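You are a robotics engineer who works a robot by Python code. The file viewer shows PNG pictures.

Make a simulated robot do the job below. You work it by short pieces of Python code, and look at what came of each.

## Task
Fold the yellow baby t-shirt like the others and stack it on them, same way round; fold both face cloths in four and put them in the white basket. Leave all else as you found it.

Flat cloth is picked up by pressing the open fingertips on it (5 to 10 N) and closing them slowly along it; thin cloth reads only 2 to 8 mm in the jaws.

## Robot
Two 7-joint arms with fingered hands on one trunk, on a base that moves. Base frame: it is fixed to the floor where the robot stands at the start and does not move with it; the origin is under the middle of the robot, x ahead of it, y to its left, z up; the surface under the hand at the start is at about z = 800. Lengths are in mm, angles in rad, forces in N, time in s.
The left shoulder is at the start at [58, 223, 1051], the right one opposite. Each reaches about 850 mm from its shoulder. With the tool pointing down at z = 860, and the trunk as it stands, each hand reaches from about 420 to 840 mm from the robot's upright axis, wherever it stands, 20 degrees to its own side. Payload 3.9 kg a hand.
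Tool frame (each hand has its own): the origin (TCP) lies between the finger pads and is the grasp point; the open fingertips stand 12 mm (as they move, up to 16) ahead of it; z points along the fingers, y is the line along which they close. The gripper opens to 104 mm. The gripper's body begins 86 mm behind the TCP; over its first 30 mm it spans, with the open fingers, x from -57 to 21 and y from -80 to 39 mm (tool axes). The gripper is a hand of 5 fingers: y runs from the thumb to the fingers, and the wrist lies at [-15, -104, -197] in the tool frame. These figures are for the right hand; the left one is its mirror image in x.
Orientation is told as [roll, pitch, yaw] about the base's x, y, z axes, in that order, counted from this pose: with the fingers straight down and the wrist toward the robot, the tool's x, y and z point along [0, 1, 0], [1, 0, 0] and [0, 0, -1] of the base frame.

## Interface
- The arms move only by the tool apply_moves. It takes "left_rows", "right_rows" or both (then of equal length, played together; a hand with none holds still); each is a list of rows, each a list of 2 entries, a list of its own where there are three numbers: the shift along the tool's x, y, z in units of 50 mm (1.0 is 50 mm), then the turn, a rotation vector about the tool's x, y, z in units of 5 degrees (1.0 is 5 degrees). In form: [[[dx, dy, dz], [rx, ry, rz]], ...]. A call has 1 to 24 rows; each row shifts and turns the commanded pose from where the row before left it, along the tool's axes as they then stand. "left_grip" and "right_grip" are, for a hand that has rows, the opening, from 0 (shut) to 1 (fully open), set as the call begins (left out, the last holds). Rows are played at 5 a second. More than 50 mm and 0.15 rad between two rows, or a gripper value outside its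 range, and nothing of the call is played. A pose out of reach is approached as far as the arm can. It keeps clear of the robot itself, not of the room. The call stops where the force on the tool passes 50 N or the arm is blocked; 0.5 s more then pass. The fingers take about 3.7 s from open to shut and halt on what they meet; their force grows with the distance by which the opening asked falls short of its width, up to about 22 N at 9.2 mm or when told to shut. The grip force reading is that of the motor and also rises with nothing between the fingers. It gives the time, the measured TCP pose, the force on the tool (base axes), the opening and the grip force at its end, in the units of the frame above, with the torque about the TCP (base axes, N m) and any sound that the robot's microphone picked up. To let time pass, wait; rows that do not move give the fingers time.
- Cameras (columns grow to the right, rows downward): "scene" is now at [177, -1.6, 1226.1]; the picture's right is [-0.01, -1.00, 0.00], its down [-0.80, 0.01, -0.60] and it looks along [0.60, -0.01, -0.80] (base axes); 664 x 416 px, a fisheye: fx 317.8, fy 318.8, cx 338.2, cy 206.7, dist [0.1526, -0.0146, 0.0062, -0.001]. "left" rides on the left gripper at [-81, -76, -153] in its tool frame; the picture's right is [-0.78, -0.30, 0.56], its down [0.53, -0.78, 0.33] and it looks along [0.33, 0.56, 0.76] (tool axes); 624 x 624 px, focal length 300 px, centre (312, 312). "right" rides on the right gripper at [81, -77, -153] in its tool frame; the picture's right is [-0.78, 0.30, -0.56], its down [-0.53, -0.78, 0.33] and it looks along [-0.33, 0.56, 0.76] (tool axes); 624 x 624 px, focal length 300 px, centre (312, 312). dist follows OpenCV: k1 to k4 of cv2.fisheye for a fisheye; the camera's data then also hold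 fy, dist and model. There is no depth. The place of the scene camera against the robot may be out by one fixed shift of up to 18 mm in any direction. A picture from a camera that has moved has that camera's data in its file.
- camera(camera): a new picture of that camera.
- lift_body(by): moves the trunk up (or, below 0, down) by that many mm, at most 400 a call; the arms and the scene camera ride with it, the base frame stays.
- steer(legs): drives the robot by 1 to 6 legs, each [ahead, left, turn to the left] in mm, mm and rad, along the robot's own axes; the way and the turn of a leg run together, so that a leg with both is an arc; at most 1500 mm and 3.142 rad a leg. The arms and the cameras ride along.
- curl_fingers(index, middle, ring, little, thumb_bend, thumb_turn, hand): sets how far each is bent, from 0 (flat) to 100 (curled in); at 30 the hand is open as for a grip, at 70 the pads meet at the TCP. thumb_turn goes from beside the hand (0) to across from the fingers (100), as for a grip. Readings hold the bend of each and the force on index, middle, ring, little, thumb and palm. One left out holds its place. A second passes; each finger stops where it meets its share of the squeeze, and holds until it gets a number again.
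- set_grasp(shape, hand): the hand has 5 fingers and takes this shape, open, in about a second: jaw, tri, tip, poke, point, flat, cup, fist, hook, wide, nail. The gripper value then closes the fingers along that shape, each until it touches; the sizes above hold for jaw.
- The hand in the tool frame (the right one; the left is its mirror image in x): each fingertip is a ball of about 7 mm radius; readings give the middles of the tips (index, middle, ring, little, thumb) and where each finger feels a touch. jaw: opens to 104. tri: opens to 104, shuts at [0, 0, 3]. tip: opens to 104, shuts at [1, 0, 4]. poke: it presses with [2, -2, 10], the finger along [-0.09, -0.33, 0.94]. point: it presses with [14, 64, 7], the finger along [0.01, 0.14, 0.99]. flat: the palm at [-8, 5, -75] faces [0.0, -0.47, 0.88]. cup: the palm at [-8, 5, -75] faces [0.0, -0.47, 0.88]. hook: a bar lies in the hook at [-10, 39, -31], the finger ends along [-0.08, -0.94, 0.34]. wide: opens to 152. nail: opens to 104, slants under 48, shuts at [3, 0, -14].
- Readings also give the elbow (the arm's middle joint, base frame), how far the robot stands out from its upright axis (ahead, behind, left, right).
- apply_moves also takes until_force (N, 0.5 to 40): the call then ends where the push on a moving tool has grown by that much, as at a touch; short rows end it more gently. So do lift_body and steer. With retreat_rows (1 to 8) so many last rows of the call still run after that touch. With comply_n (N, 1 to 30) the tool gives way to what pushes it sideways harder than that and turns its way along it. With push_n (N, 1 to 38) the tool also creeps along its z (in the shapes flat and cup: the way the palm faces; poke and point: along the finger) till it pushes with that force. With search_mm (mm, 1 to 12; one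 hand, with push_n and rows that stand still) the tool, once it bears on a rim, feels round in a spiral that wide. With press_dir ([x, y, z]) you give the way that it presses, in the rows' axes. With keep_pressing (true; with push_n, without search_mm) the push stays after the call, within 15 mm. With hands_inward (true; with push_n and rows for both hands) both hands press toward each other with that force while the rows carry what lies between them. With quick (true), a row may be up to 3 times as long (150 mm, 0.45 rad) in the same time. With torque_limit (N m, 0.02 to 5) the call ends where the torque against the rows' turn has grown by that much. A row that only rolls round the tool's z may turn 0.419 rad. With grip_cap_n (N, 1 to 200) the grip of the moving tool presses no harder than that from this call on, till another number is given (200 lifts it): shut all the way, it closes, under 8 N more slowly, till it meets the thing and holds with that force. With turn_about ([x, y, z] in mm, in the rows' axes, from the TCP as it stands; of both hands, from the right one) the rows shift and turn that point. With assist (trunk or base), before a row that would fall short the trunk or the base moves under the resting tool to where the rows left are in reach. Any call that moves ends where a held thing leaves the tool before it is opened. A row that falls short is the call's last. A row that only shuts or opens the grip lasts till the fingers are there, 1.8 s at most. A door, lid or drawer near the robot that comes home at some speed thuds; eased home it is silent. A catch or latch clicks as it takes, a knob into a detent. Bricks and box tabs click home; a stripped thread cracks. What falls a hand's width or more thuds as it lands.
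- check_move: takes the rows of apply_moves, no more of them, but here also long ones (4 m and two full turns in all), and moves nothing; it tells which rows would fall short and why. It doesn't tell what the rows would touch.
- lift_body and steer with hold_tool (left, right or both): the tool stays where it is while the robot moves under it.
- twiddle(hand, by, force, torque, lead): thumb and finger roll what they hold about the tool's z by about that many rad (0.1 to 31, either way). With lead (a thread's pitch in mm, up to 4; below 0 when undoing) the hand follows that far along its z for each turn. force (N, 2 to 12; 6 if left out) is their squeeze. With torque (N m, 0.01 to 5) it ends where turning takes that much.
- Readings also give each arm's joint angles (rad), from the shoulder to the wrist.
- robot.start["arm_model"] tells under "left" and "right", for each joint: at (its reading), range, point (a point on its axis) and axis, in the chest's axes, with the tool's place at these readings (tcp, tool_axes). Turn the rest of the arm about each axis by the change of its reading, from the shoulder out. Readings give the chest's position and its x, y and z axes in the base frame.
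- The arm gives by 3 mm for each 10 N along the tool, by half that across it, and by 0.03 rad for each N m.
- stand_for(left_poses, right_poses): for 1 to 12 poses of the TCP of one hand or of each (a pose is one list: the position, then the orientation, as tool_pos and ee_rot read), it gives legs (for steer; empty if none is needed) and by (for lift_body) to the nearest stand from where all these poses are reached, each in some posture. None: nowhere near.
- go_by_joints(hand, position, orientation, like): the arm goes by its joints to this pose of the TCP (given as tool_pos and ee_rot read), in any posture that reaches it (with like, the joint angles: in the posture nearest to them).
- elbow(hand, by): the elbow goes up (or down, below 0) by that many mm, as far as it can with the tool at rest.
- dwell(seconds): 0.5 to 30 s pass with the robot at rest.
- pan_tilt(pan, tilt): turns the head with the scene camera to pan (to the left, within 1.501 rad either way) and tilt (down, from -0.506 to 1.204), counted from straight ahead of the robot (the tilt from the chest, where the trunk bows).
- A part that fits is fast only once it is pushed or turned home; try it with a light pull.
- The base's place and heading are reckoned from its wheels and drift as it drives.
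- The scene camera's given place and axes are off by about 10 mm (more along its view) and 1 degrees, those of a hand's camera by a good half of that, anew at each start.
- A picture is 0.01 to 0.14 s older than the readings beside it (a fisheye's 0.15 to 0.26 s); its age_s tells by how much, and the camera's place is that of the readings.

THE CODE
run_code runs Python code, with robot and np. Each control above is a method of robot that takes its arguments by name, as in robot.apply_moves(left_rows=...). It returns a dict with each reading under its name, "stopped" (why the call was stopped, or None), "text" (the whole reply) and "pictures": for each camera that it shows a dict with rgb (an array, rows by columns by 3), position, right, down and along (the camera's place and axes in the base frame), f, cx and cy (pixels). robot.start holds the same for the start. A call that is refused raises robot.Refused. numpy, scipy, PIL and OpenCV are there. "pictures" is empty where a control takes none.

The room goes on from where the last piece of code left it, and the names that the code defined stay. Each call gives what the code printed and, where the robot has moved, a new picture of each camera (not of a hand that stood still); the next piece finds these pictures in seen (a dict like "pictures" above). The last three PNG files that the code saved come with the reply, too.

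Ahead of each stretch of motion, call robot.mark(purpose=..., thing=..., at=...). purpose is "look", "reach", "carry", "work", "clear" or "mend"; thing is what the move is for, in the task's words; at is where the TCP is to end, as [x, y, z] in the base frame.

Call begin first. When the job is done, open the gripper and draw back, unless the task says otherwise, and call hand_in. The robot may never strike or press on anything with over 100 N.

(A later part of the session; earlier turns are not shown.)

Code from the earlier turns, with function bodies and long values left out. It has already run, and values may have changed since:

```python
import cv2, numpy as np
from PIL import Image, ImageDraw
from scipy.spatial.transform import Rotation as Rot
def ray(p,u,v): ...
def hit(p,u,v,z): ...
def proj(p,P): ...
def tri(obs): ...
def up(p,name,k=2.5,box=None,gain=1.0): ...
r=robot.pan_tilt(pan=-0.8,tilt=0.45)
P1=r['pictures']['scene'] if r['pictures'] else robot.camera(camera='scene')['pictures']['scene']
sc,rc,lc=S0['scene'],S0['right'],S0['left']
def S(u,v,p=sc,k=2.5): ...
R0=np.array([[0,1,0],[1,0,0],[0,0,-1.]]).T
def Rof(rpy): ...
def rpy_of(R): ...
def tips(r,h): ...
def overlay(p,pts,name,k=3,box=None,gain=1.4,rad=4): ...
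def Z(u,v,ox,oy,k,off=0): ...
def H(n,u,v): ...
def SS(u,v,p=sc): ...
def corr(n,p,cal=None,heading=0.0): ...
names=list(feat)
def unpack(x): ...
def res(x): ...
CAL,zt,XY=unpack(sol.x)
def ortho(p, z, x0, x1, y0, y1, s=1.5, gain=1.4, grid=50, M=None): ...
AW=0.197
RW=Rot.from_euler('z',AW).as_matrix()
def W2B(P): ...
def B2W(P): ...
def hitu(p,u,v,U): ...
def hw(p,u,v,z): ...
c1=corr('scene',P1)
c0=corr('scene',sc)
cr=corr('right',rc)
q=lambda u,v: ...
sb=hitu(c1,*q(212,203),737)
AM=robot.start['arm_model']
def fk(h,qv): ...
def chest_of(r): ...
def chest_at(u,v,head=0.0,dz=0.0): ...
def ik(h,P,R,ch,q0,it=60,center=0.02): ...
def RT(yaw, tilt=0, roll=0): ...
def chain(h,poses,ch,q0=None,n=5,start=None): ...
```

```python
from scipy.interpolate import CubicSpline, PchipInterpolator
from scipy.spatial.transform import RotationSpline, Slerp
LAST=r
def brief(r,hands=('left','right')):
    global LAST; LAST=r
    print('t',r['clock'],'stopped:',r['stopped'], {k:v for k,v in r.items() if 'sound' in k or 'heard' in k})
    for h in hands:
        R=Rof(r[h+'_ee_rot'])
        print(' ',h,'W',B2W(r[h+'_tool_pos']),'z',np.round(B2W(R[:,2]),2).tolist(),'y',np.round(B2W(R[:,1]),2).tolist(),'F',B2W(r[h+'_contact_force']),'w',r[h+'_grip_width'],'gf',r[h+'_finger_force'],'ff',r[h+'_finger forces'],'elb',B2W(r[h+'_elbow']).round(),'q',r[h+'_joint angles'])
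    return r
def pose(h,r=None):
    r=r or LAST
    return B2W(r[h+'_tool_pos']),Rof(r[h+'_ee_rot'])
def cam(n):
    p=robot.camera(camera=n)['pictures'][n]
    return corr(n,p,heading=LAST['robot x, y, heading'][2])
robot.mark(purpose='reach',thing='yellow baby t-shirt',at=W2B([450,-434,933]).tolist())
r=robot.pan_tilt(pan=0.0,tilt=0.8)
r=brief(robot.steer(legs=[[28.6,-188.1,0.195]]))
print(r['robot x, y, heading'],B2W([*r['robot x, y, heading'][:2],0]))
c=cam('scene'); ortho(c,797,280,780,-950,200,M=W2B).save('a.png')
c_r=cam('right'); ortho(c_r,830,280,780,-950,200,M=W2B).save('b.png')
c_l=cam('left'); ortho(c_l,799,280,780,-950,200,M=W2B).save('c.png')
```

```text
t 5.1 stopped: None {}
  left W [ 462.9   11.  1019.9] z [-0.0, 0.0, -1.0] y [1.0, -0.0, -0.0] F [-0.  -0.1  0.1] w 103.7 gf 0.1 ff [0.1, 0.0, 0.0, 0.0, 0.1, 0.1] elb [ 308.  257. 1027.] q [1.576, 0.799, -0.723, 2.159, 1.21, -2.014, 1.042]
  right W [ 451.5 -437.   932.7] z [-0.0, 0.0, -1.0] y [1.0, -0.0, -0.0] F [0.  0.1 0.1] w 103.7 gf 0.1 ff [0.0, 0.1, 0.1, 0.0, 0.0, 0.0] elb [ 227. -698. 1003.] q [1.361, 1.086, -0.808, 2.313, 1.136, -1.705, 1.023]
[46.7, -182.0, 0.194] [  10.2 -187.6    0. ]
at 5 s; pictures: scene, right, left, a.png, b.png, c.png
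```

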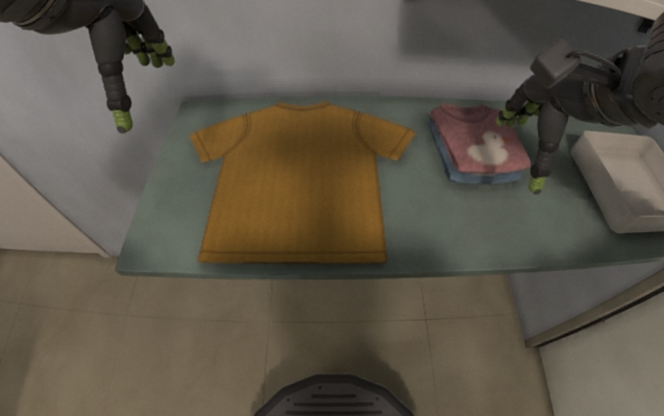

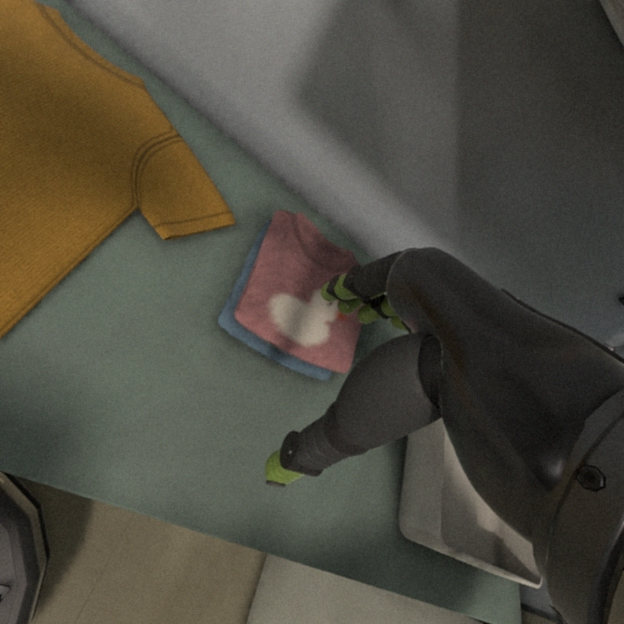

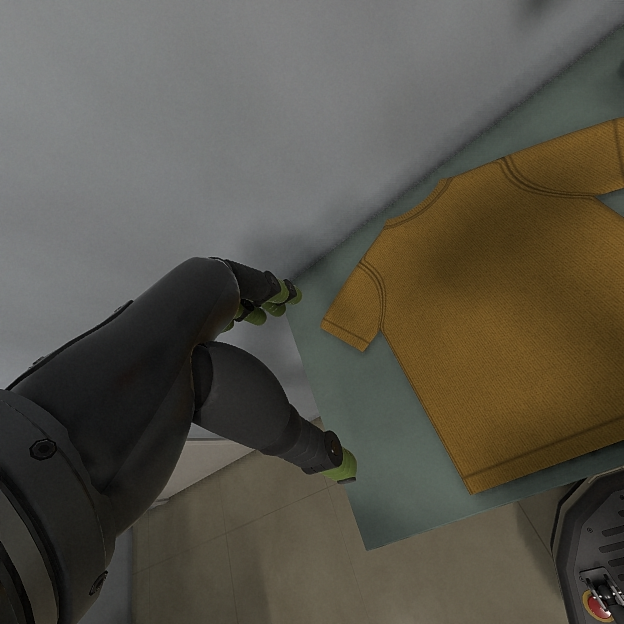

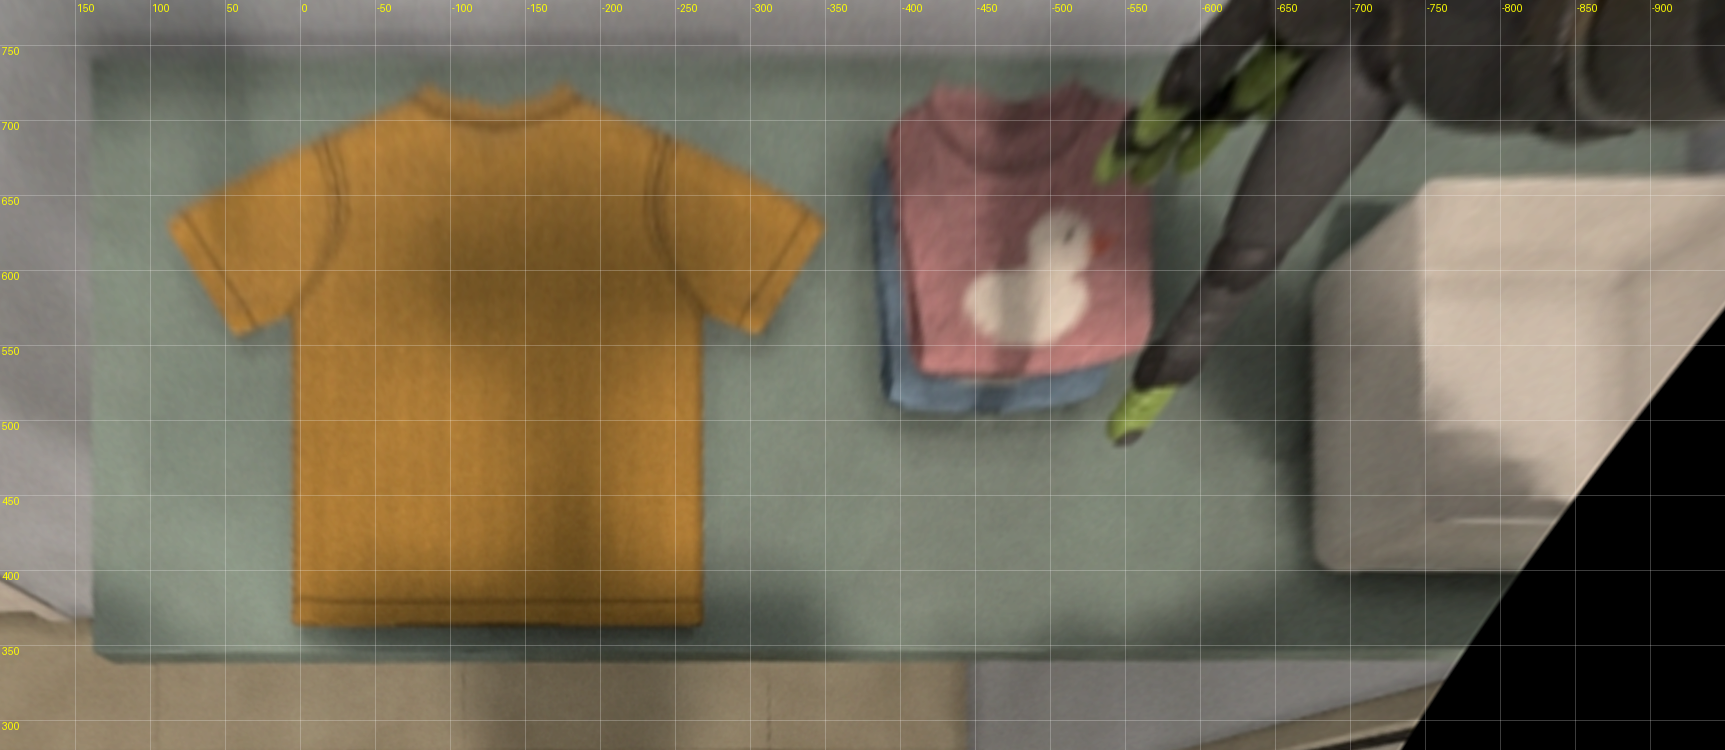

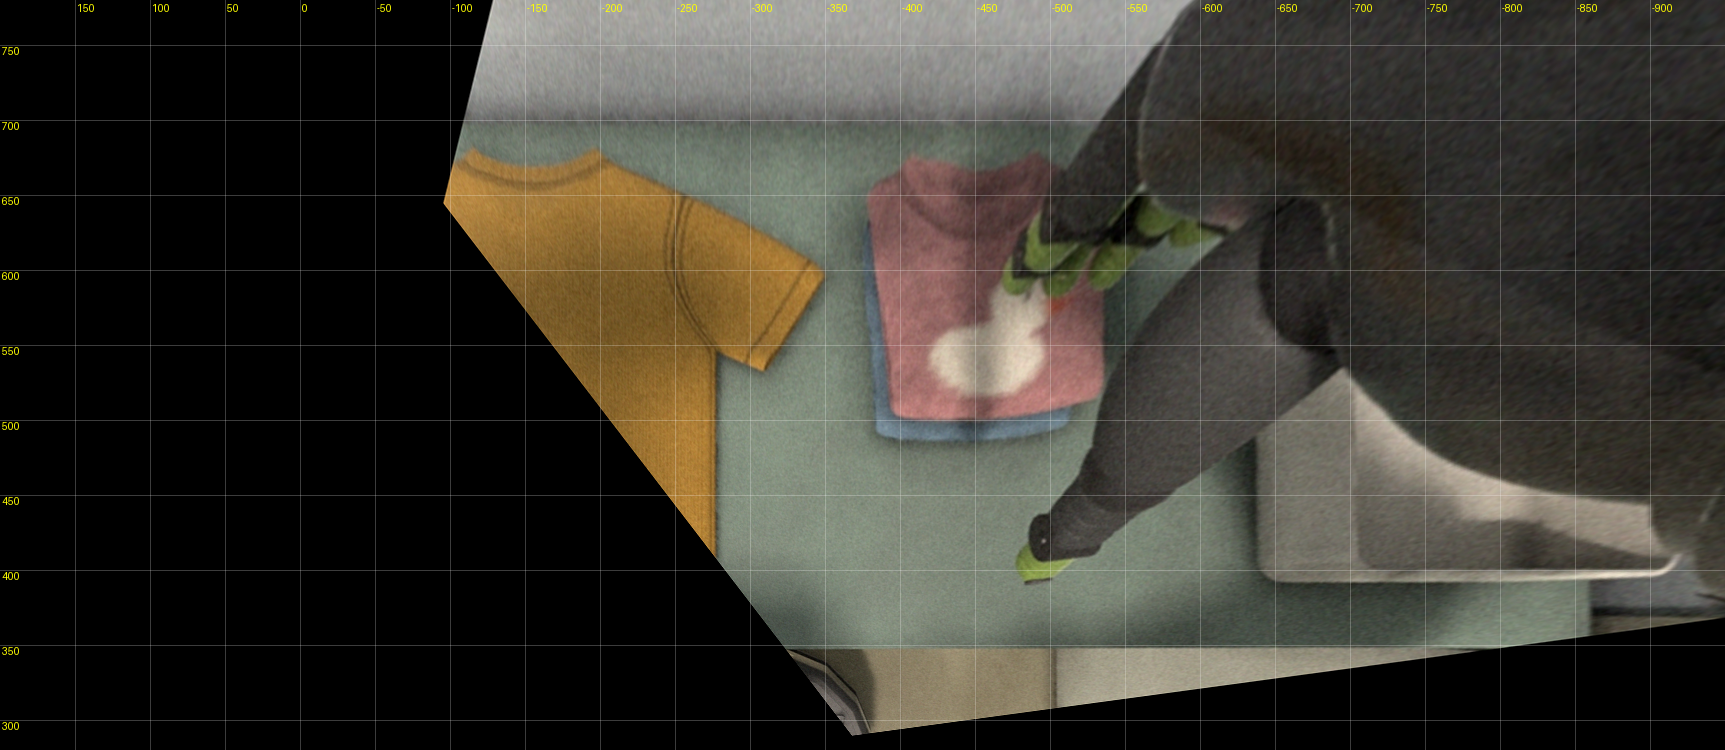

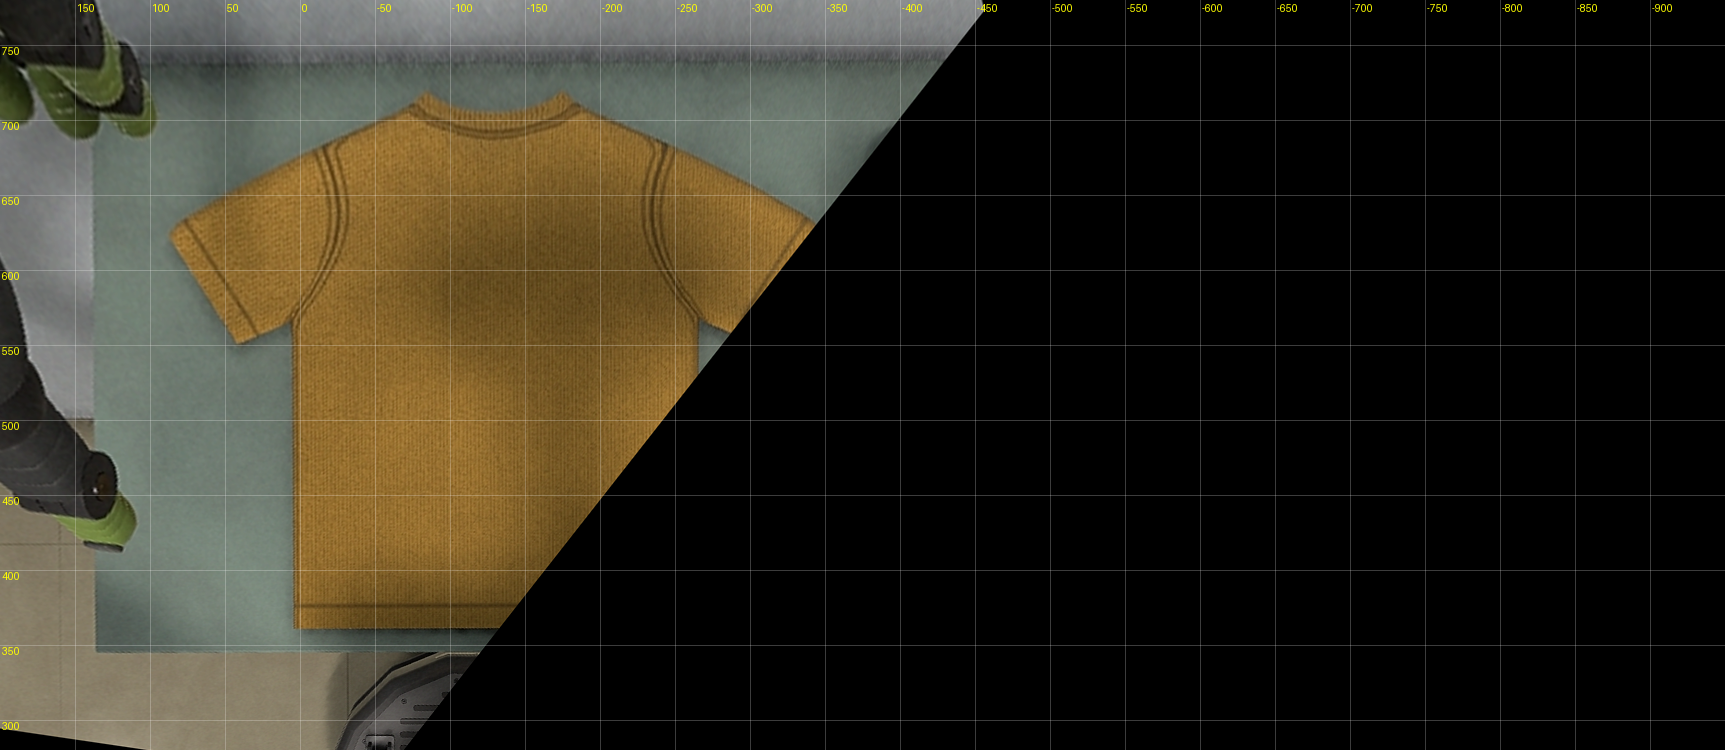

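```python
def traj(h,wps,n,ease=True,start=None):
    P0,Ra=start or pose(h)
    Ps=np.array([P0]+[np.array(w[0],float) for w in wps]); Rs=Rot.from_matrix([Ra]+[w[1] for w in wps])
    seg=[max(np.linalg.norm(Ps[i+1]-Ps[i]),(Rs[i].inv()*Rs[i+1]).magnitude()*300,1e-3) for i in range(len(wps))]
    if len(wps[0])>2: t=np.r_[0,[w[2] for w in wps]]
    else: t=np.r_[0,np.cumsum(seg)]
    t=t/t[-1]
    s=np.arange(1,n+1)/n
    if ease:
        tt=np.linspace(0,1,401); vel=np.clip(np.minimum(tt,1-tt)/0.2,0,1)*0.75+0.25; cum=np.r_[0,np.cumsum((vel[1:]+vel[:-1])/2)]; s=np.interp(s,tt,cum/cum[-1])
    Pp=PchipInterpolator(t,Ps)(s); Rr=Slerp(t,Rs)(np.clip(s,0,1)).as_matrix()
    return [(P0,Ra)]+list(zip(Pp,Rr))
def rows_of(tr):
    out=[]
    for (Pa,Ra),(Pb,Rb) in zip(tr[:-1],tr[1:]):
        out.append([(Ra.T@W2B(Pb-Pa)/50).tolist(),(Rot.from_matrix(Ra.T@Rb).as_rotvec()/np.radians(5)).tolist()])
    return out
def peak(rows): return max(np.linalg.norm(r[0])*50 for r in rows),max(np.linalg.norm(r[1])*np.radians(5) for r in rows)
def plan(L=None,R=None,n=None,vmax=40,wmax=0.135,ease=True,hold=0):
    for k in ([n] if n else range(2,25)):
        d={}
        if L: d['left_rows']=rows_of(traj('left',L,k,ease))
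        if R: d['right_rows']=rows_of(traj('right',R,k,ease))
        if n or all(peak(x)[0]<=vmax and peak(x)[1]<=wmax for x in d.values()): break
    for x in d.values(): x+=[[[0,0,0],[0,0,0]]]*hold
    return d
def check(d):
    c=robot.check_move(**d); print('check:',len(list(d.values())[0]),'rows',[np.round(peak(x),2).tolist() for x in d.values()],c['text'][:700])
def go(L=None,R=None,n=None,vmax=40,wmax=0.135,ease=True,hold=0,lg=None,rg=None,**kw):
    d=plan(L,R,n,vmax,wmax,ease,hold)
    if lg is not None: d['left_grip']=lg/104
    if rg is not None: d['right_grip']=rg/104
    r=robot.apply_moves(**d,**kw)
    head=r['text'].split('clock')[0].strip()
    if head: print('>>',head[:400])
    return brief(r,[h for h,w in (('left',L),('right',R)) if w])
def mark(p,thing,P): robot.mark(purpose=p,thing=thing,at=[float(x) for x in W2B(P)])
SH='yellow baby t-shirt'
Lw=[([570,50,900],RT(-45)),([612,53,828],RT(-60))]
Rw=[([410,-260,915],RT(50)),([388,-60,870],RT(85)),([386,-10,828],RT(90))]
check(plan(Lw,Rw))
```

```text
check: 17 rows [[21.54, 0.07], [39.64, 0.12]] every row is in reach
left fingertips at the last pose, as now bent (base frame): [[623.0, 124.0, 826.0], [636.0, 135.0, 825.0], [650.0, 145.0, 829.0], [659.0, 158.0, 848.0], [550.0, 216.0, 827.0]]
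right fingertips at the last pose, as now bent (base frame): [[362.0, 122.0, 826.0], [379.0, 126.0, 825.0], [395.0, 130.0, 829.0], [410.0, 131.0, 848.0], [391.0, 8.0, 827.0]]
at 5 s; pictures: scene
```

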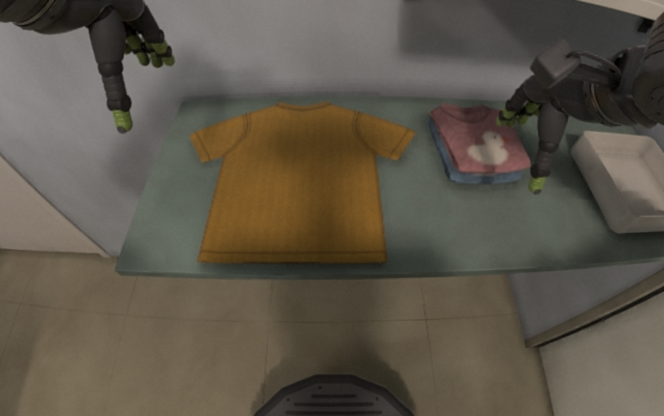

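```python
mark('reach',SH,[386,-10,828])
r=go(Lw,Rw,lg=30,rg=30,hold=1)
print(r['left_fingertips'],r['right_fingertips']); print(B2W(tips(r,'left')),B2W(tips(r,'right')))
def views(z=799,box=(280,780,-420,200),s=1.5,hands=('left','right'),name='a.png'):
    global CS
    CS={n:cam(n) for n in ('scene',)+tuple(hands)}
    ims=[ortho(p,z,*box,s=s,M=W2B) for p in CS.values()]
    if len(ims)==3:
        W=Image.new('RGB',(ims[0].width*2,ims[0].height*2)); W.paste(ims[0],(0,0)); W.paste(ims[1],(0,ims[0].height)); W.paste(ims[2],(ims[0].width,ims[0].height))
    else:
        W=Image.new('RGB',(ims[0].width*len(ims),ims[0].height))
        for i,im in enumerate(ims): W.paste(im,(i*ims[0].width,0))
    W.save(name)
views()
```

```text
t 9.8 stopped: None {}
  left W [611.5  53.7 829.2] z [-0.0, -0.0, -1.0] y [0.5, -0.87, 0.0] F [ 0.5 -0.2  0. ] w 29.8 gf 0.0 ff [0.0, 0.1, 0.1, 0.0, 0.0, 0.0] elb [295. 248. 948.] q [1.257, 0.766, -0.819, 1.363, 1.517, -1.344, -0.634]
  right W [385.6  -9.3 828.5] z [0.0, 0.0, -1.0] y [-0.0, 1.0, 0.0] F [-0.  -0.2  0.4] w 30.4 gf 0.0 ff [0.0, 0.0, 0.1, 0.0, 0.0, 0.0] elb [ 374. -401.  929.] q [1.342, 0.014, -1.236, 1.705, 1.206, -1.279, -0.021]
[[-6.5, 22.3, 4.2], [10.9, 22.3, 3.8], [27.2, 23.2, 0.5], [42.9, 24.2, -11.4], [0.3, -23.0, 3.1]] [[5.3, 21.7, 4.7], [-10.7, 22.1, 4.3], [-26.6, 23.2, 0.2], [-42.8, 25.0, -11.3], [-0.4, -22.5, 2.5]]
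[[617.   31.2 825. ]
 [632.1  39.8 825.4]
 [646.7  47.2 828.6]
 [660.8  54.1 840.5]
 [600.4  73.8 826.1]] [[380.3  12.4 823.8]
 [396.3  12.8 824.2]
 [412.2  13.9 828.3]
 [428.4  15.7 839.8]
 [386.1 -31.8 826. ]]
at 10 s; pictures: scene, right, left, a.png
```

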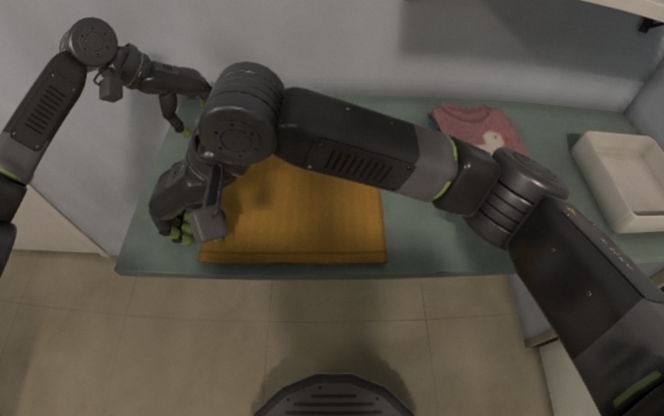

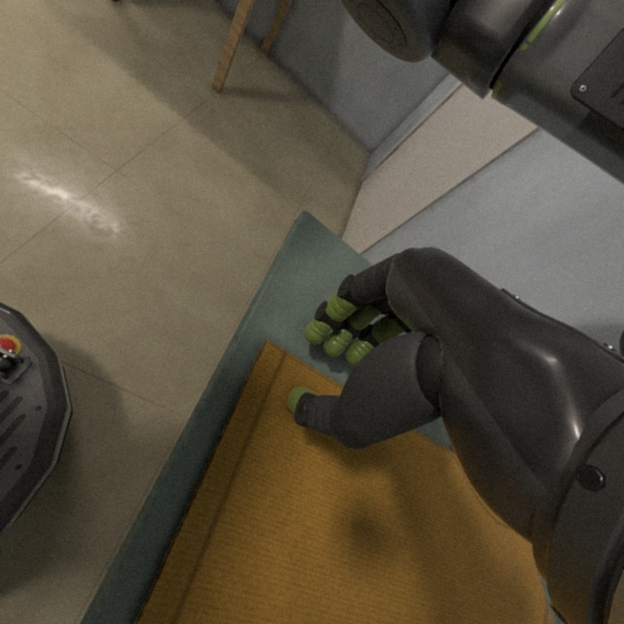

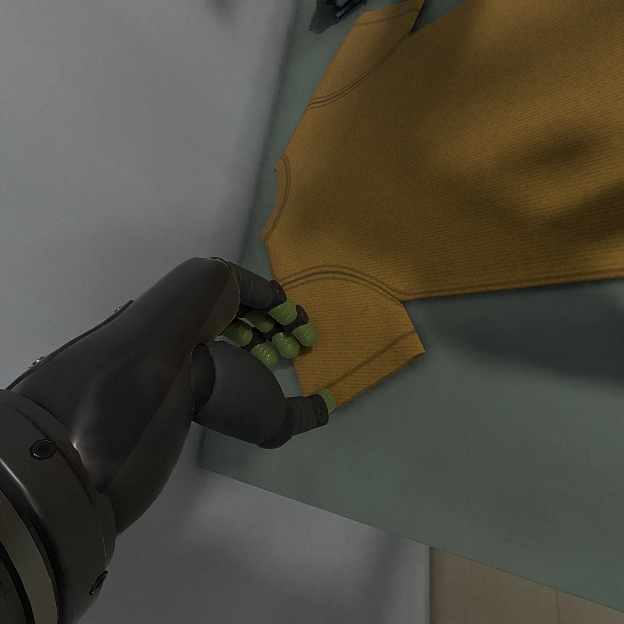

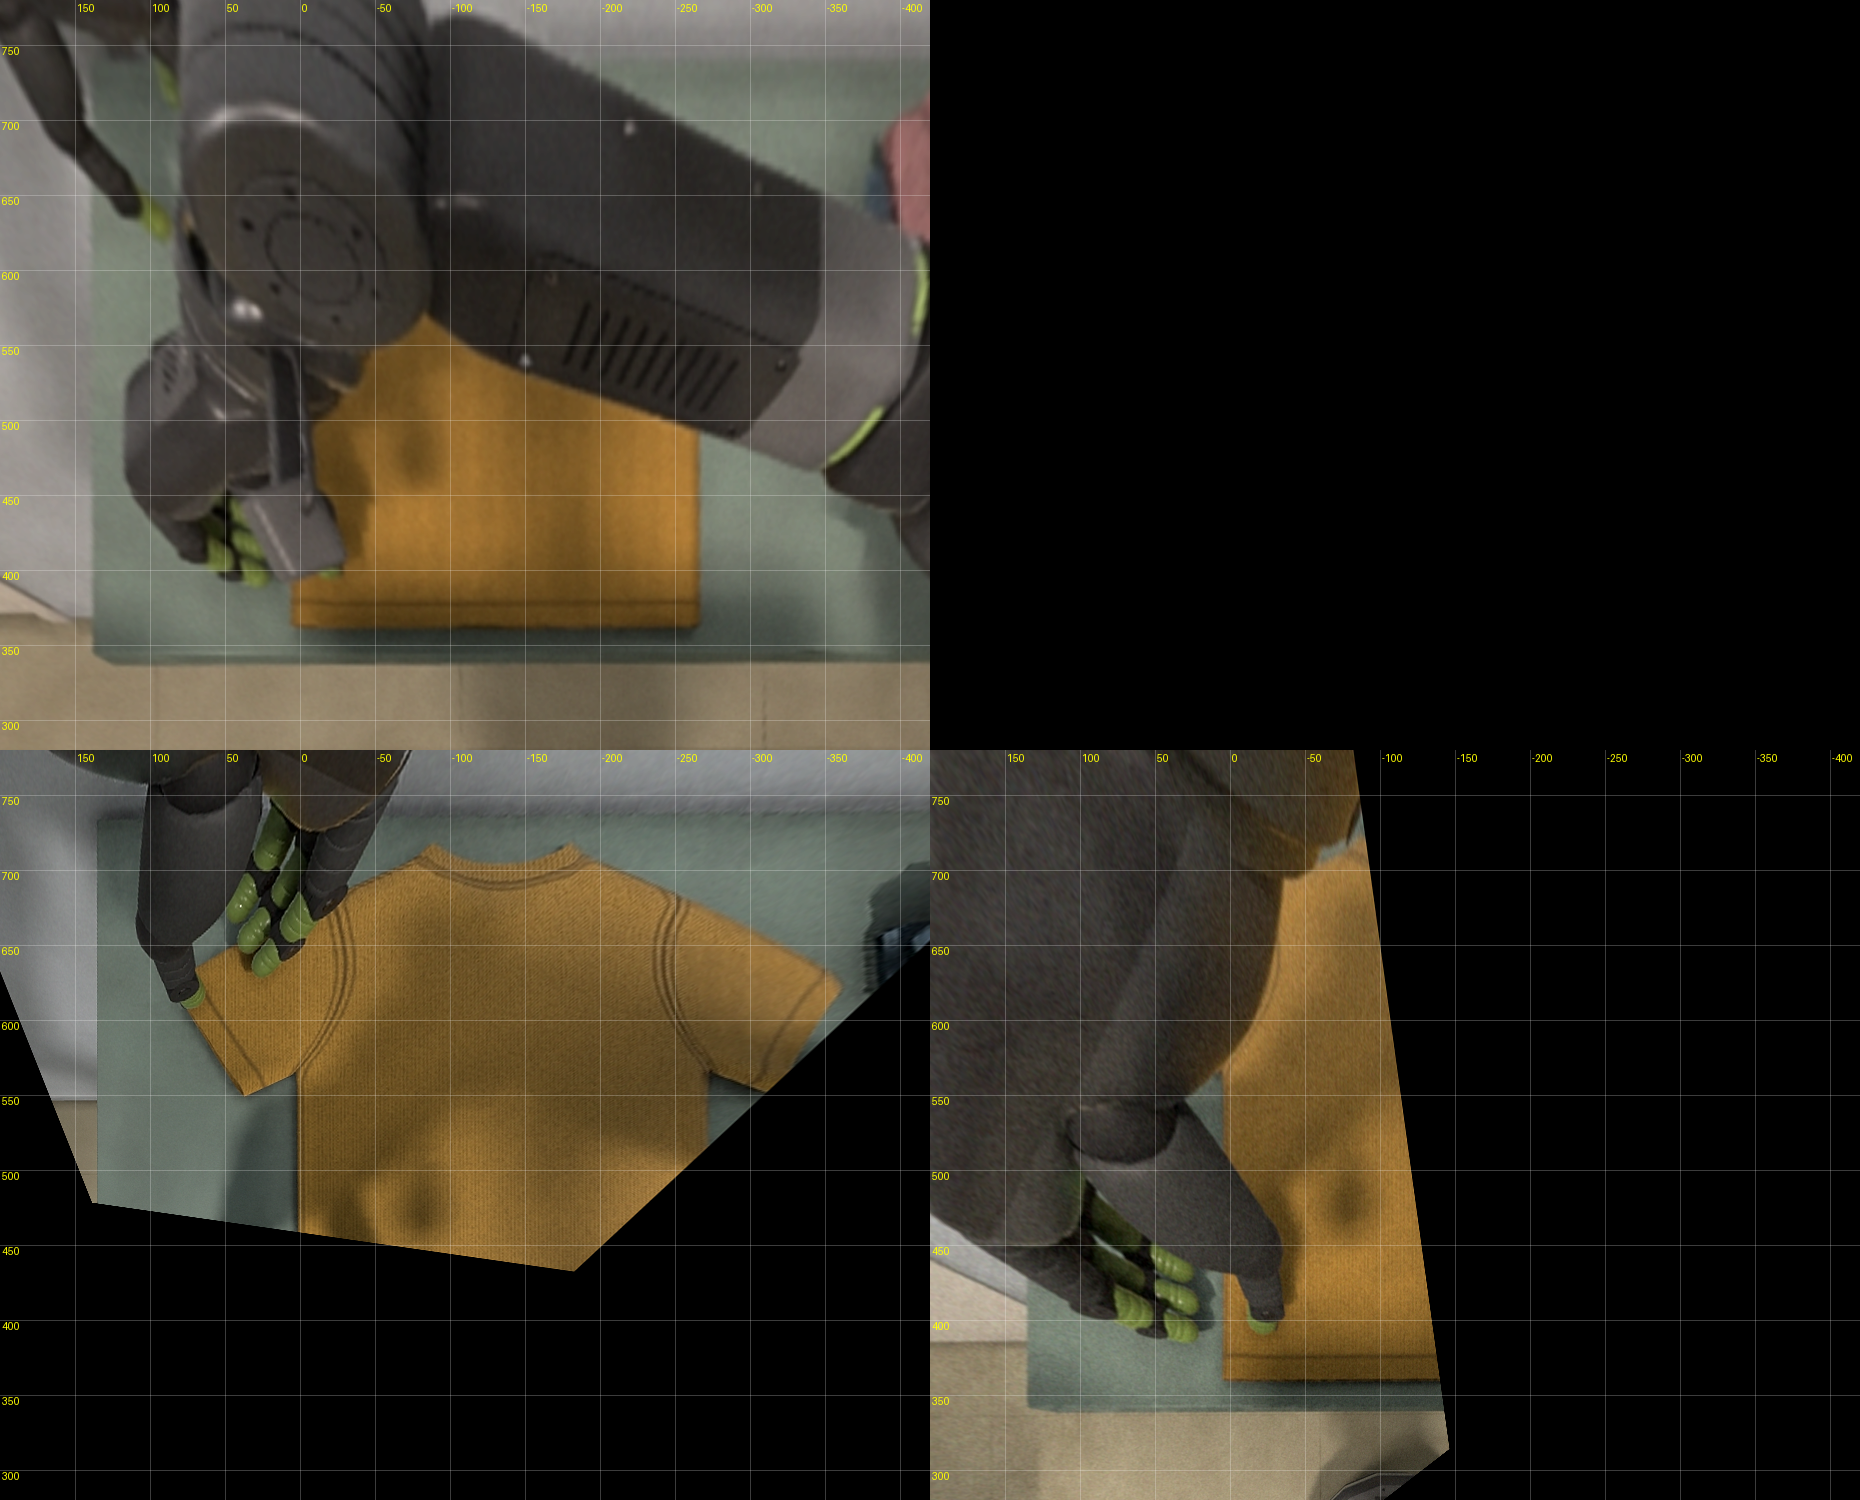

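```python
mark('reach',SH,[385,-9,810])
r=go([([615,46,814],RT(-60))],[([385,-9,814],RT(90))],n=3,hold=7,push_n=7)
print(B2W(tips(r,'left')),B2W(tips(r,'right')))
print(r['text'])
```

```text
t 12.4 stopped: None {}
  left W [615.3  44.5 812.9] z [0.0, -0.0, -1.0] y [0.5, -0.86, 0.0] F [-0.3  0.9  6.6] w 30.1 gf 0.1 ff [0.0, 0.0, 0.1, 0.0, 0.1, 0.0] elb [297. 242. 940.] q [1.23, 0.744, -0.824, 1.351, 1.492, -1.307, -0.635]
  right W [384.3  -8.8 813.1] z [0.0, -0.0, -1.0] y [-0.0, 1.0, -0.0] F [ 0.6 -0.9  6.2] w 29.1 gf 0.1 ff [0.0, 0.0, 0.1, 0.0, 0.0, 0.0] elb [ 370. -402.  921.] q [1.316, 0.017, -1.257, 1.696, 1.182, -1.258, -0.033]
[[620.6  24.2 808.9]
 [636.   30.8 809.2]
 [650.5  38.2 812.5]
 [664.5  45.3 824.4]
 [604.9  64.1 811. ]] [[379.   12.9 808.3]
 [395.   13.3 808.8]
 [410.9  14.4 812.9]
 [427.1  16.3 824.4]
 [384.7 -31.3 810.7]]
clock: 12.4
left_tool_pos: [594.7, 164.1, 812.9]
left_ee_rot: [0.0, -0.005, -0.845]
left_contact_force: [-0.5, 0.8, 6.6]
left_mean force: [-0.58, 1.41, 8.79]
left_wrist_torque: [-0.08, 0.03, -0.04]
left_grip_width: 30.1
left_finger_force: 0.1
left_shape: jaw
left_bend: [59.0, 58.0, 58.0, 58.0, 57.0, 100.0]
left_finger forces: [0.0, 0.0, 0.1, 0.0, 0.1, 0.0]
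left_fingertips: [[-5.7, 20.2, 4.1], [10.9, 22.3, 3.8], [27.2, 23.2, 0.5], [42.9, 24.2, -11.4], [0.9, -22.2, 1.8]]
left_joint angles: [1.23, 0.744, -0.824, 1.351, 1.492, -1.307, -0.635]
left_elbow: [244.0, 295.0, 940.0]
right_tool_pos: [378.6, 66.6, 813.1]
right_ee_rot: [-0.002, 0.003, 1.768]
right_contact_force: [0.8, -0.8, 6.2]
right_mean force: [0.48, -0.95, 7.31]
right_wrist_torque: [-0.12, -0.04, 0.0]
right_grip_width: 29.1
right_finger_force: 0.1
right_shape: jaw
right_bend: [59.0, 59.0, 58.0, 58.0, 59.0, 100.0]
right_finger forces: [0.0, 0.0, 0.1, 0.0, 0.0, 0.0]
right_fingertips: [[5.3, 21.7, 4.7], [-10.7, 22.1, 4.3], [-26.6, 23.2, 0.2], [-42.8, 25.0, -11.3], [-0.4, -22.5, 2.5]]
right_joint angles: [1.316, 0.017, -1.257, 1.696, 1.182, -1.258, -0.033]
right_elbow: [442.0, -322.0, 921.0]
left joints allow a turn about the tool's z of: [1.222, -3.491]
right joints allow a turn about the tool's z of: [1.92, -1.571]
trunk travel left (down, up): [-175.0, 216.0]
robot x, y, heading: [46.7, -182.0, 0.194]
stands out: [670.0, 420.0, 510.0, 280.0]
chest position: [67.8, -179.9, 1056.3]
chest axes: [[0.9672, 0.19, -0.1684], [-0.193, 0.9812, -0.0014], [0.165, 0.0339, 0.9857]]
head pan, tilt: [0.0, 0.799]
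at 12 s; pictures: scene, right, left
```

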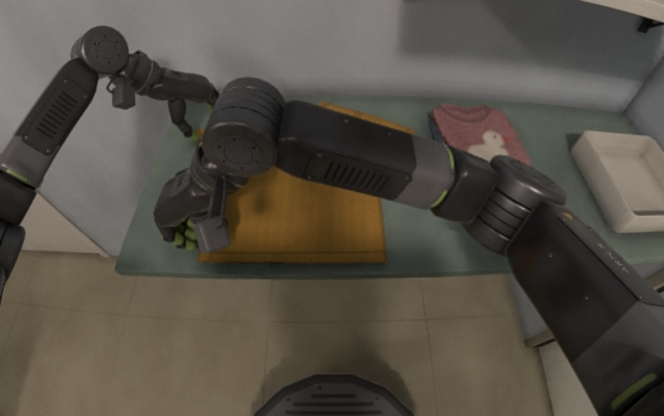

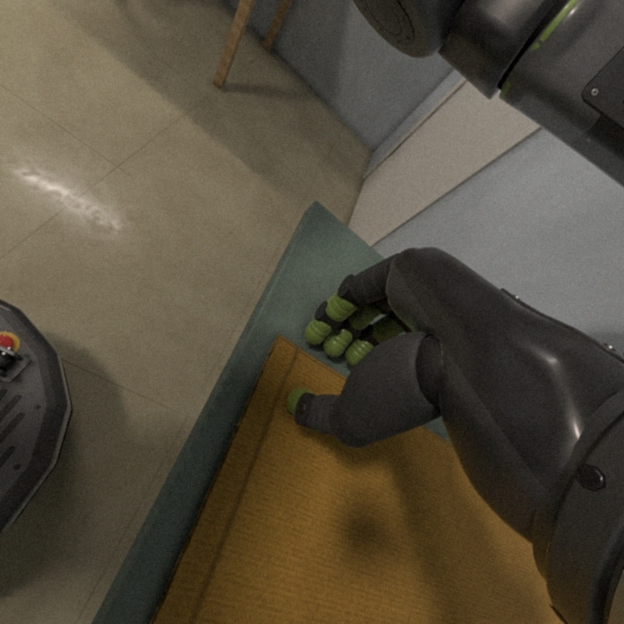

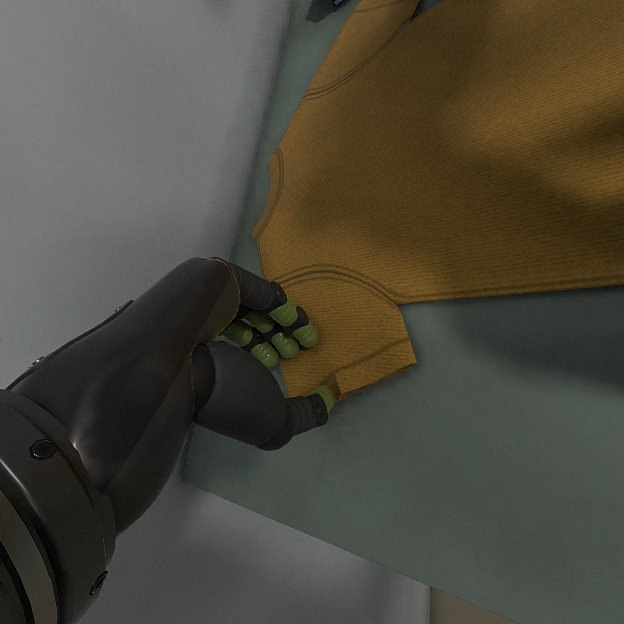

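```python
def pinch(dl=None,dr=None,push=7,n=5,hold=4,**kw):
    d={}
    for h,dy in (('left',dl),('right',dr)):
        if dy is None: continue
        d[h+'_rows']=[[[0,dy/n/50,0],[0,0,0]]]*n+[[[0,0,0],[0,0,0]]]*hold; d[h+'_grip']=0.0
    r=robot.apply_moves(**d,push_n=push,**kw)
    head=r['text'].split('clock')[0].strip()
    if head: print('>>',head[:400])
    return brief(r,[h for h,w in (('left',dl),('right',dr)) if w is not None])
def zoom(hands=('left','right'),name='z.png',box=(212,250,412,450),k=4,gain=1.6):
    W=Image.new('RGB',(int((box[2]-box[0])*k)*len(hands),int((box[3]-box[1])*k)))
    for i,h in enumerate(hands):
        p=robot.camera(camera=h)['pictures'][h]
        W.paste(overlay(p,[],None,k,box,gain),(i*int((box[2]-box[0])*k),0))
    W.save(name)
mark('work',SH,[385,-23,813])
r=pinch(13,-13)
zoom()
```

```text
t 14.7 stopped: None {}
  left W [621.   33.2 813.1] z [-0.0, -0.0, -1.0] y [0.5, -0.86, 0.0] F [-1.   0.2  6. ] w 0.0 gf 22.2 ff [0.0, 0.0, 0.0, 0.0, 0.0, 0.0] elb [304. 233. 940.] q [1.246, 0.71, -0.834, 1.33, 1.475, -1.307, -0.621]
  right W [384.  -22.3 812.5] z [0.0, 0.0, -1.0] y [-0.0, 1.0, 0.0] F [-0.4 -0.1  5. ] w 0.0 gf 22.0 ff [0.0, 0.1, 0.0, 0.1, 0.0, 0.0] elb [ 370. -415.  918.] q [1.306, 0.058, -1.248, 1.738, 1.189, -1.26, -0.035]
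at 15 s; pictures: scene, right, left, z.png
```

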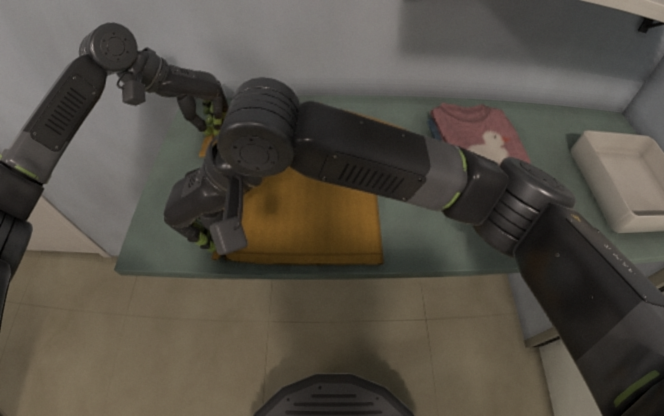

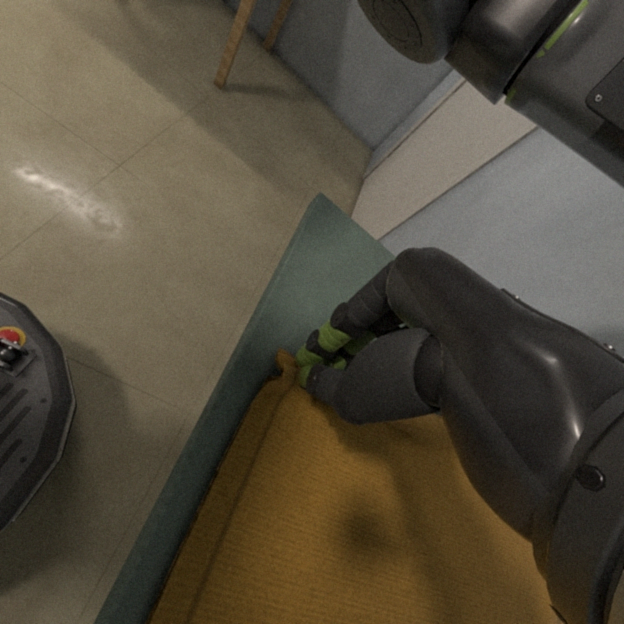

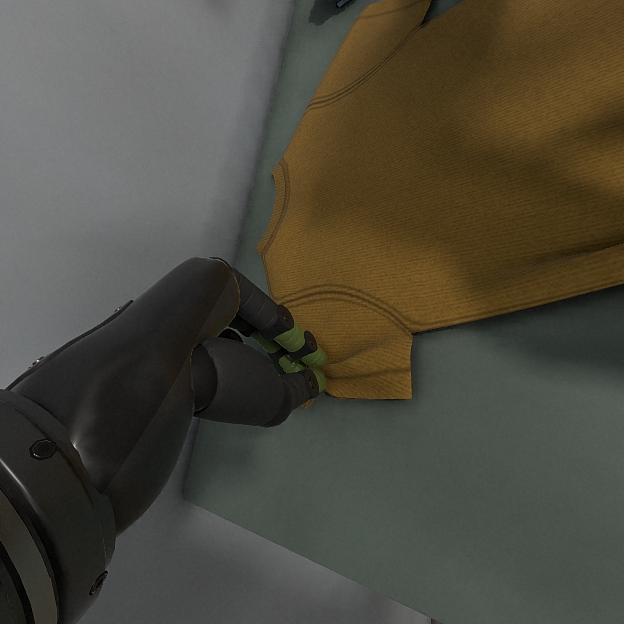

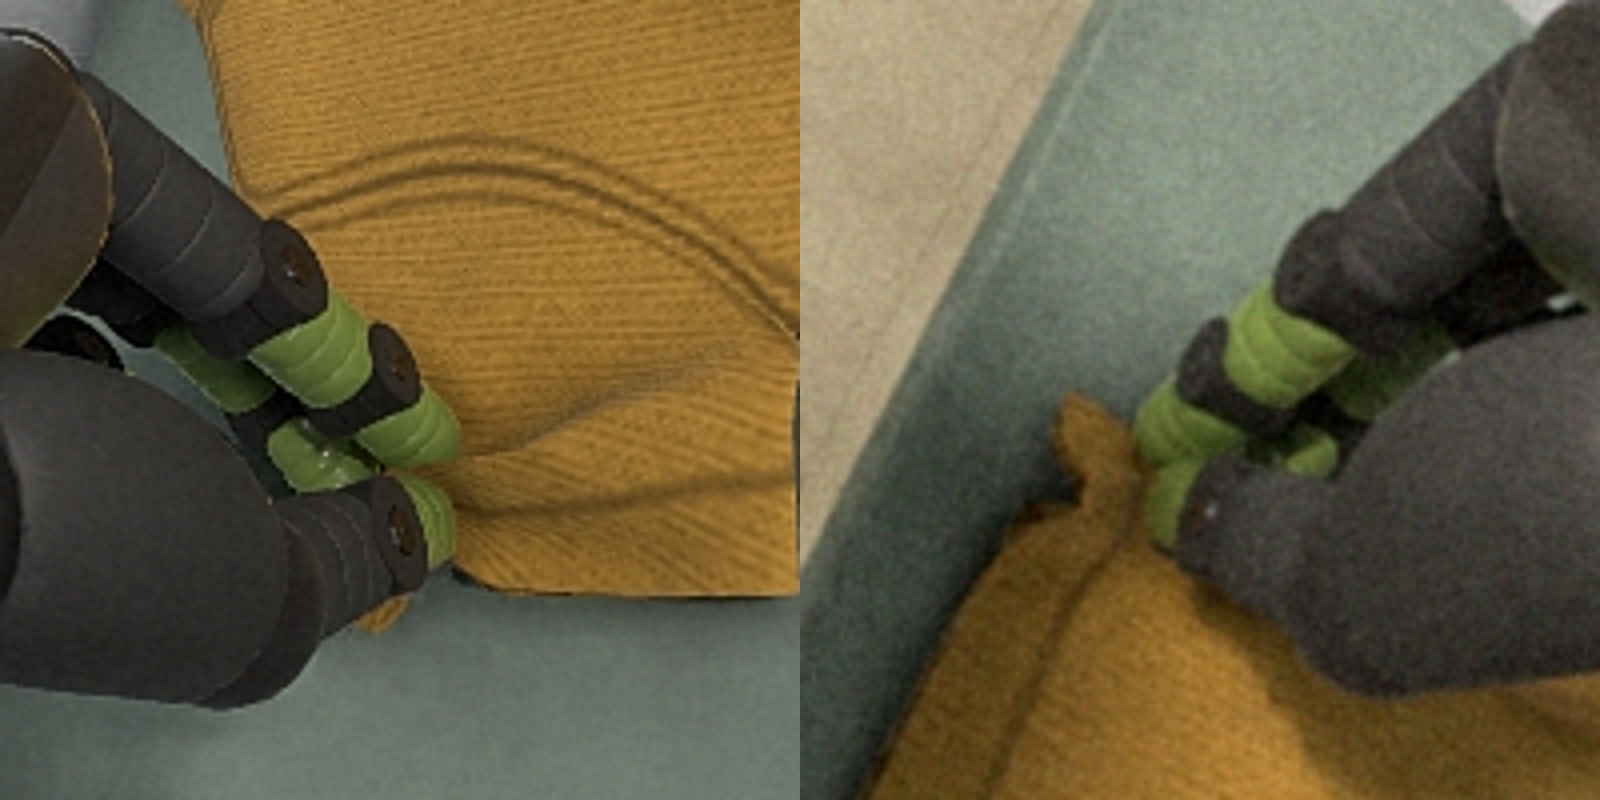

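```python
mark('work',SH,[385,-52,843])
r=go([([621,8,845],RT(-61,-3)),([621,-50,880],RT(-64,-10))],[([385,-31,828],RT(90,7)),([385,-52,843],RT(90,20))],n=8)
views(); zoom(box=(162,200,462,500),k=3)
```

```text
t 17.5 stopped: None {}
  left W [621.1 -49.2 875.7] z [-0.07, 0.16, -0.98] y [0.43, -0.88, -0.18] F [0.6 0.4 0.1] w 0.0 gf 21.8 ff [0.0, 0.1, 0.0, 0.0, 0.0, 0.1] elb [361. 169. 984.] q [1.475, 0.483, -0.942, 1.265, 1.374, -1.532, -0.452]
  right W [385.7 -52.  840.8] z [0.0, 0.34, -0.94] y [-0.0, 0.94, 0.34] F [ 0.  -0.4  0.4] w 0.0 gf 22.1 ff [0.0, 0.0, 0.1, 0.0, 0.1, 0.0] elb [ 336. -490.  875.] q [1.131, 0.286, -1.1, 1.95, 1.237, -1.016, -0.171]
at 17 s; pictures: scene, right, left, a.png, z.png
```

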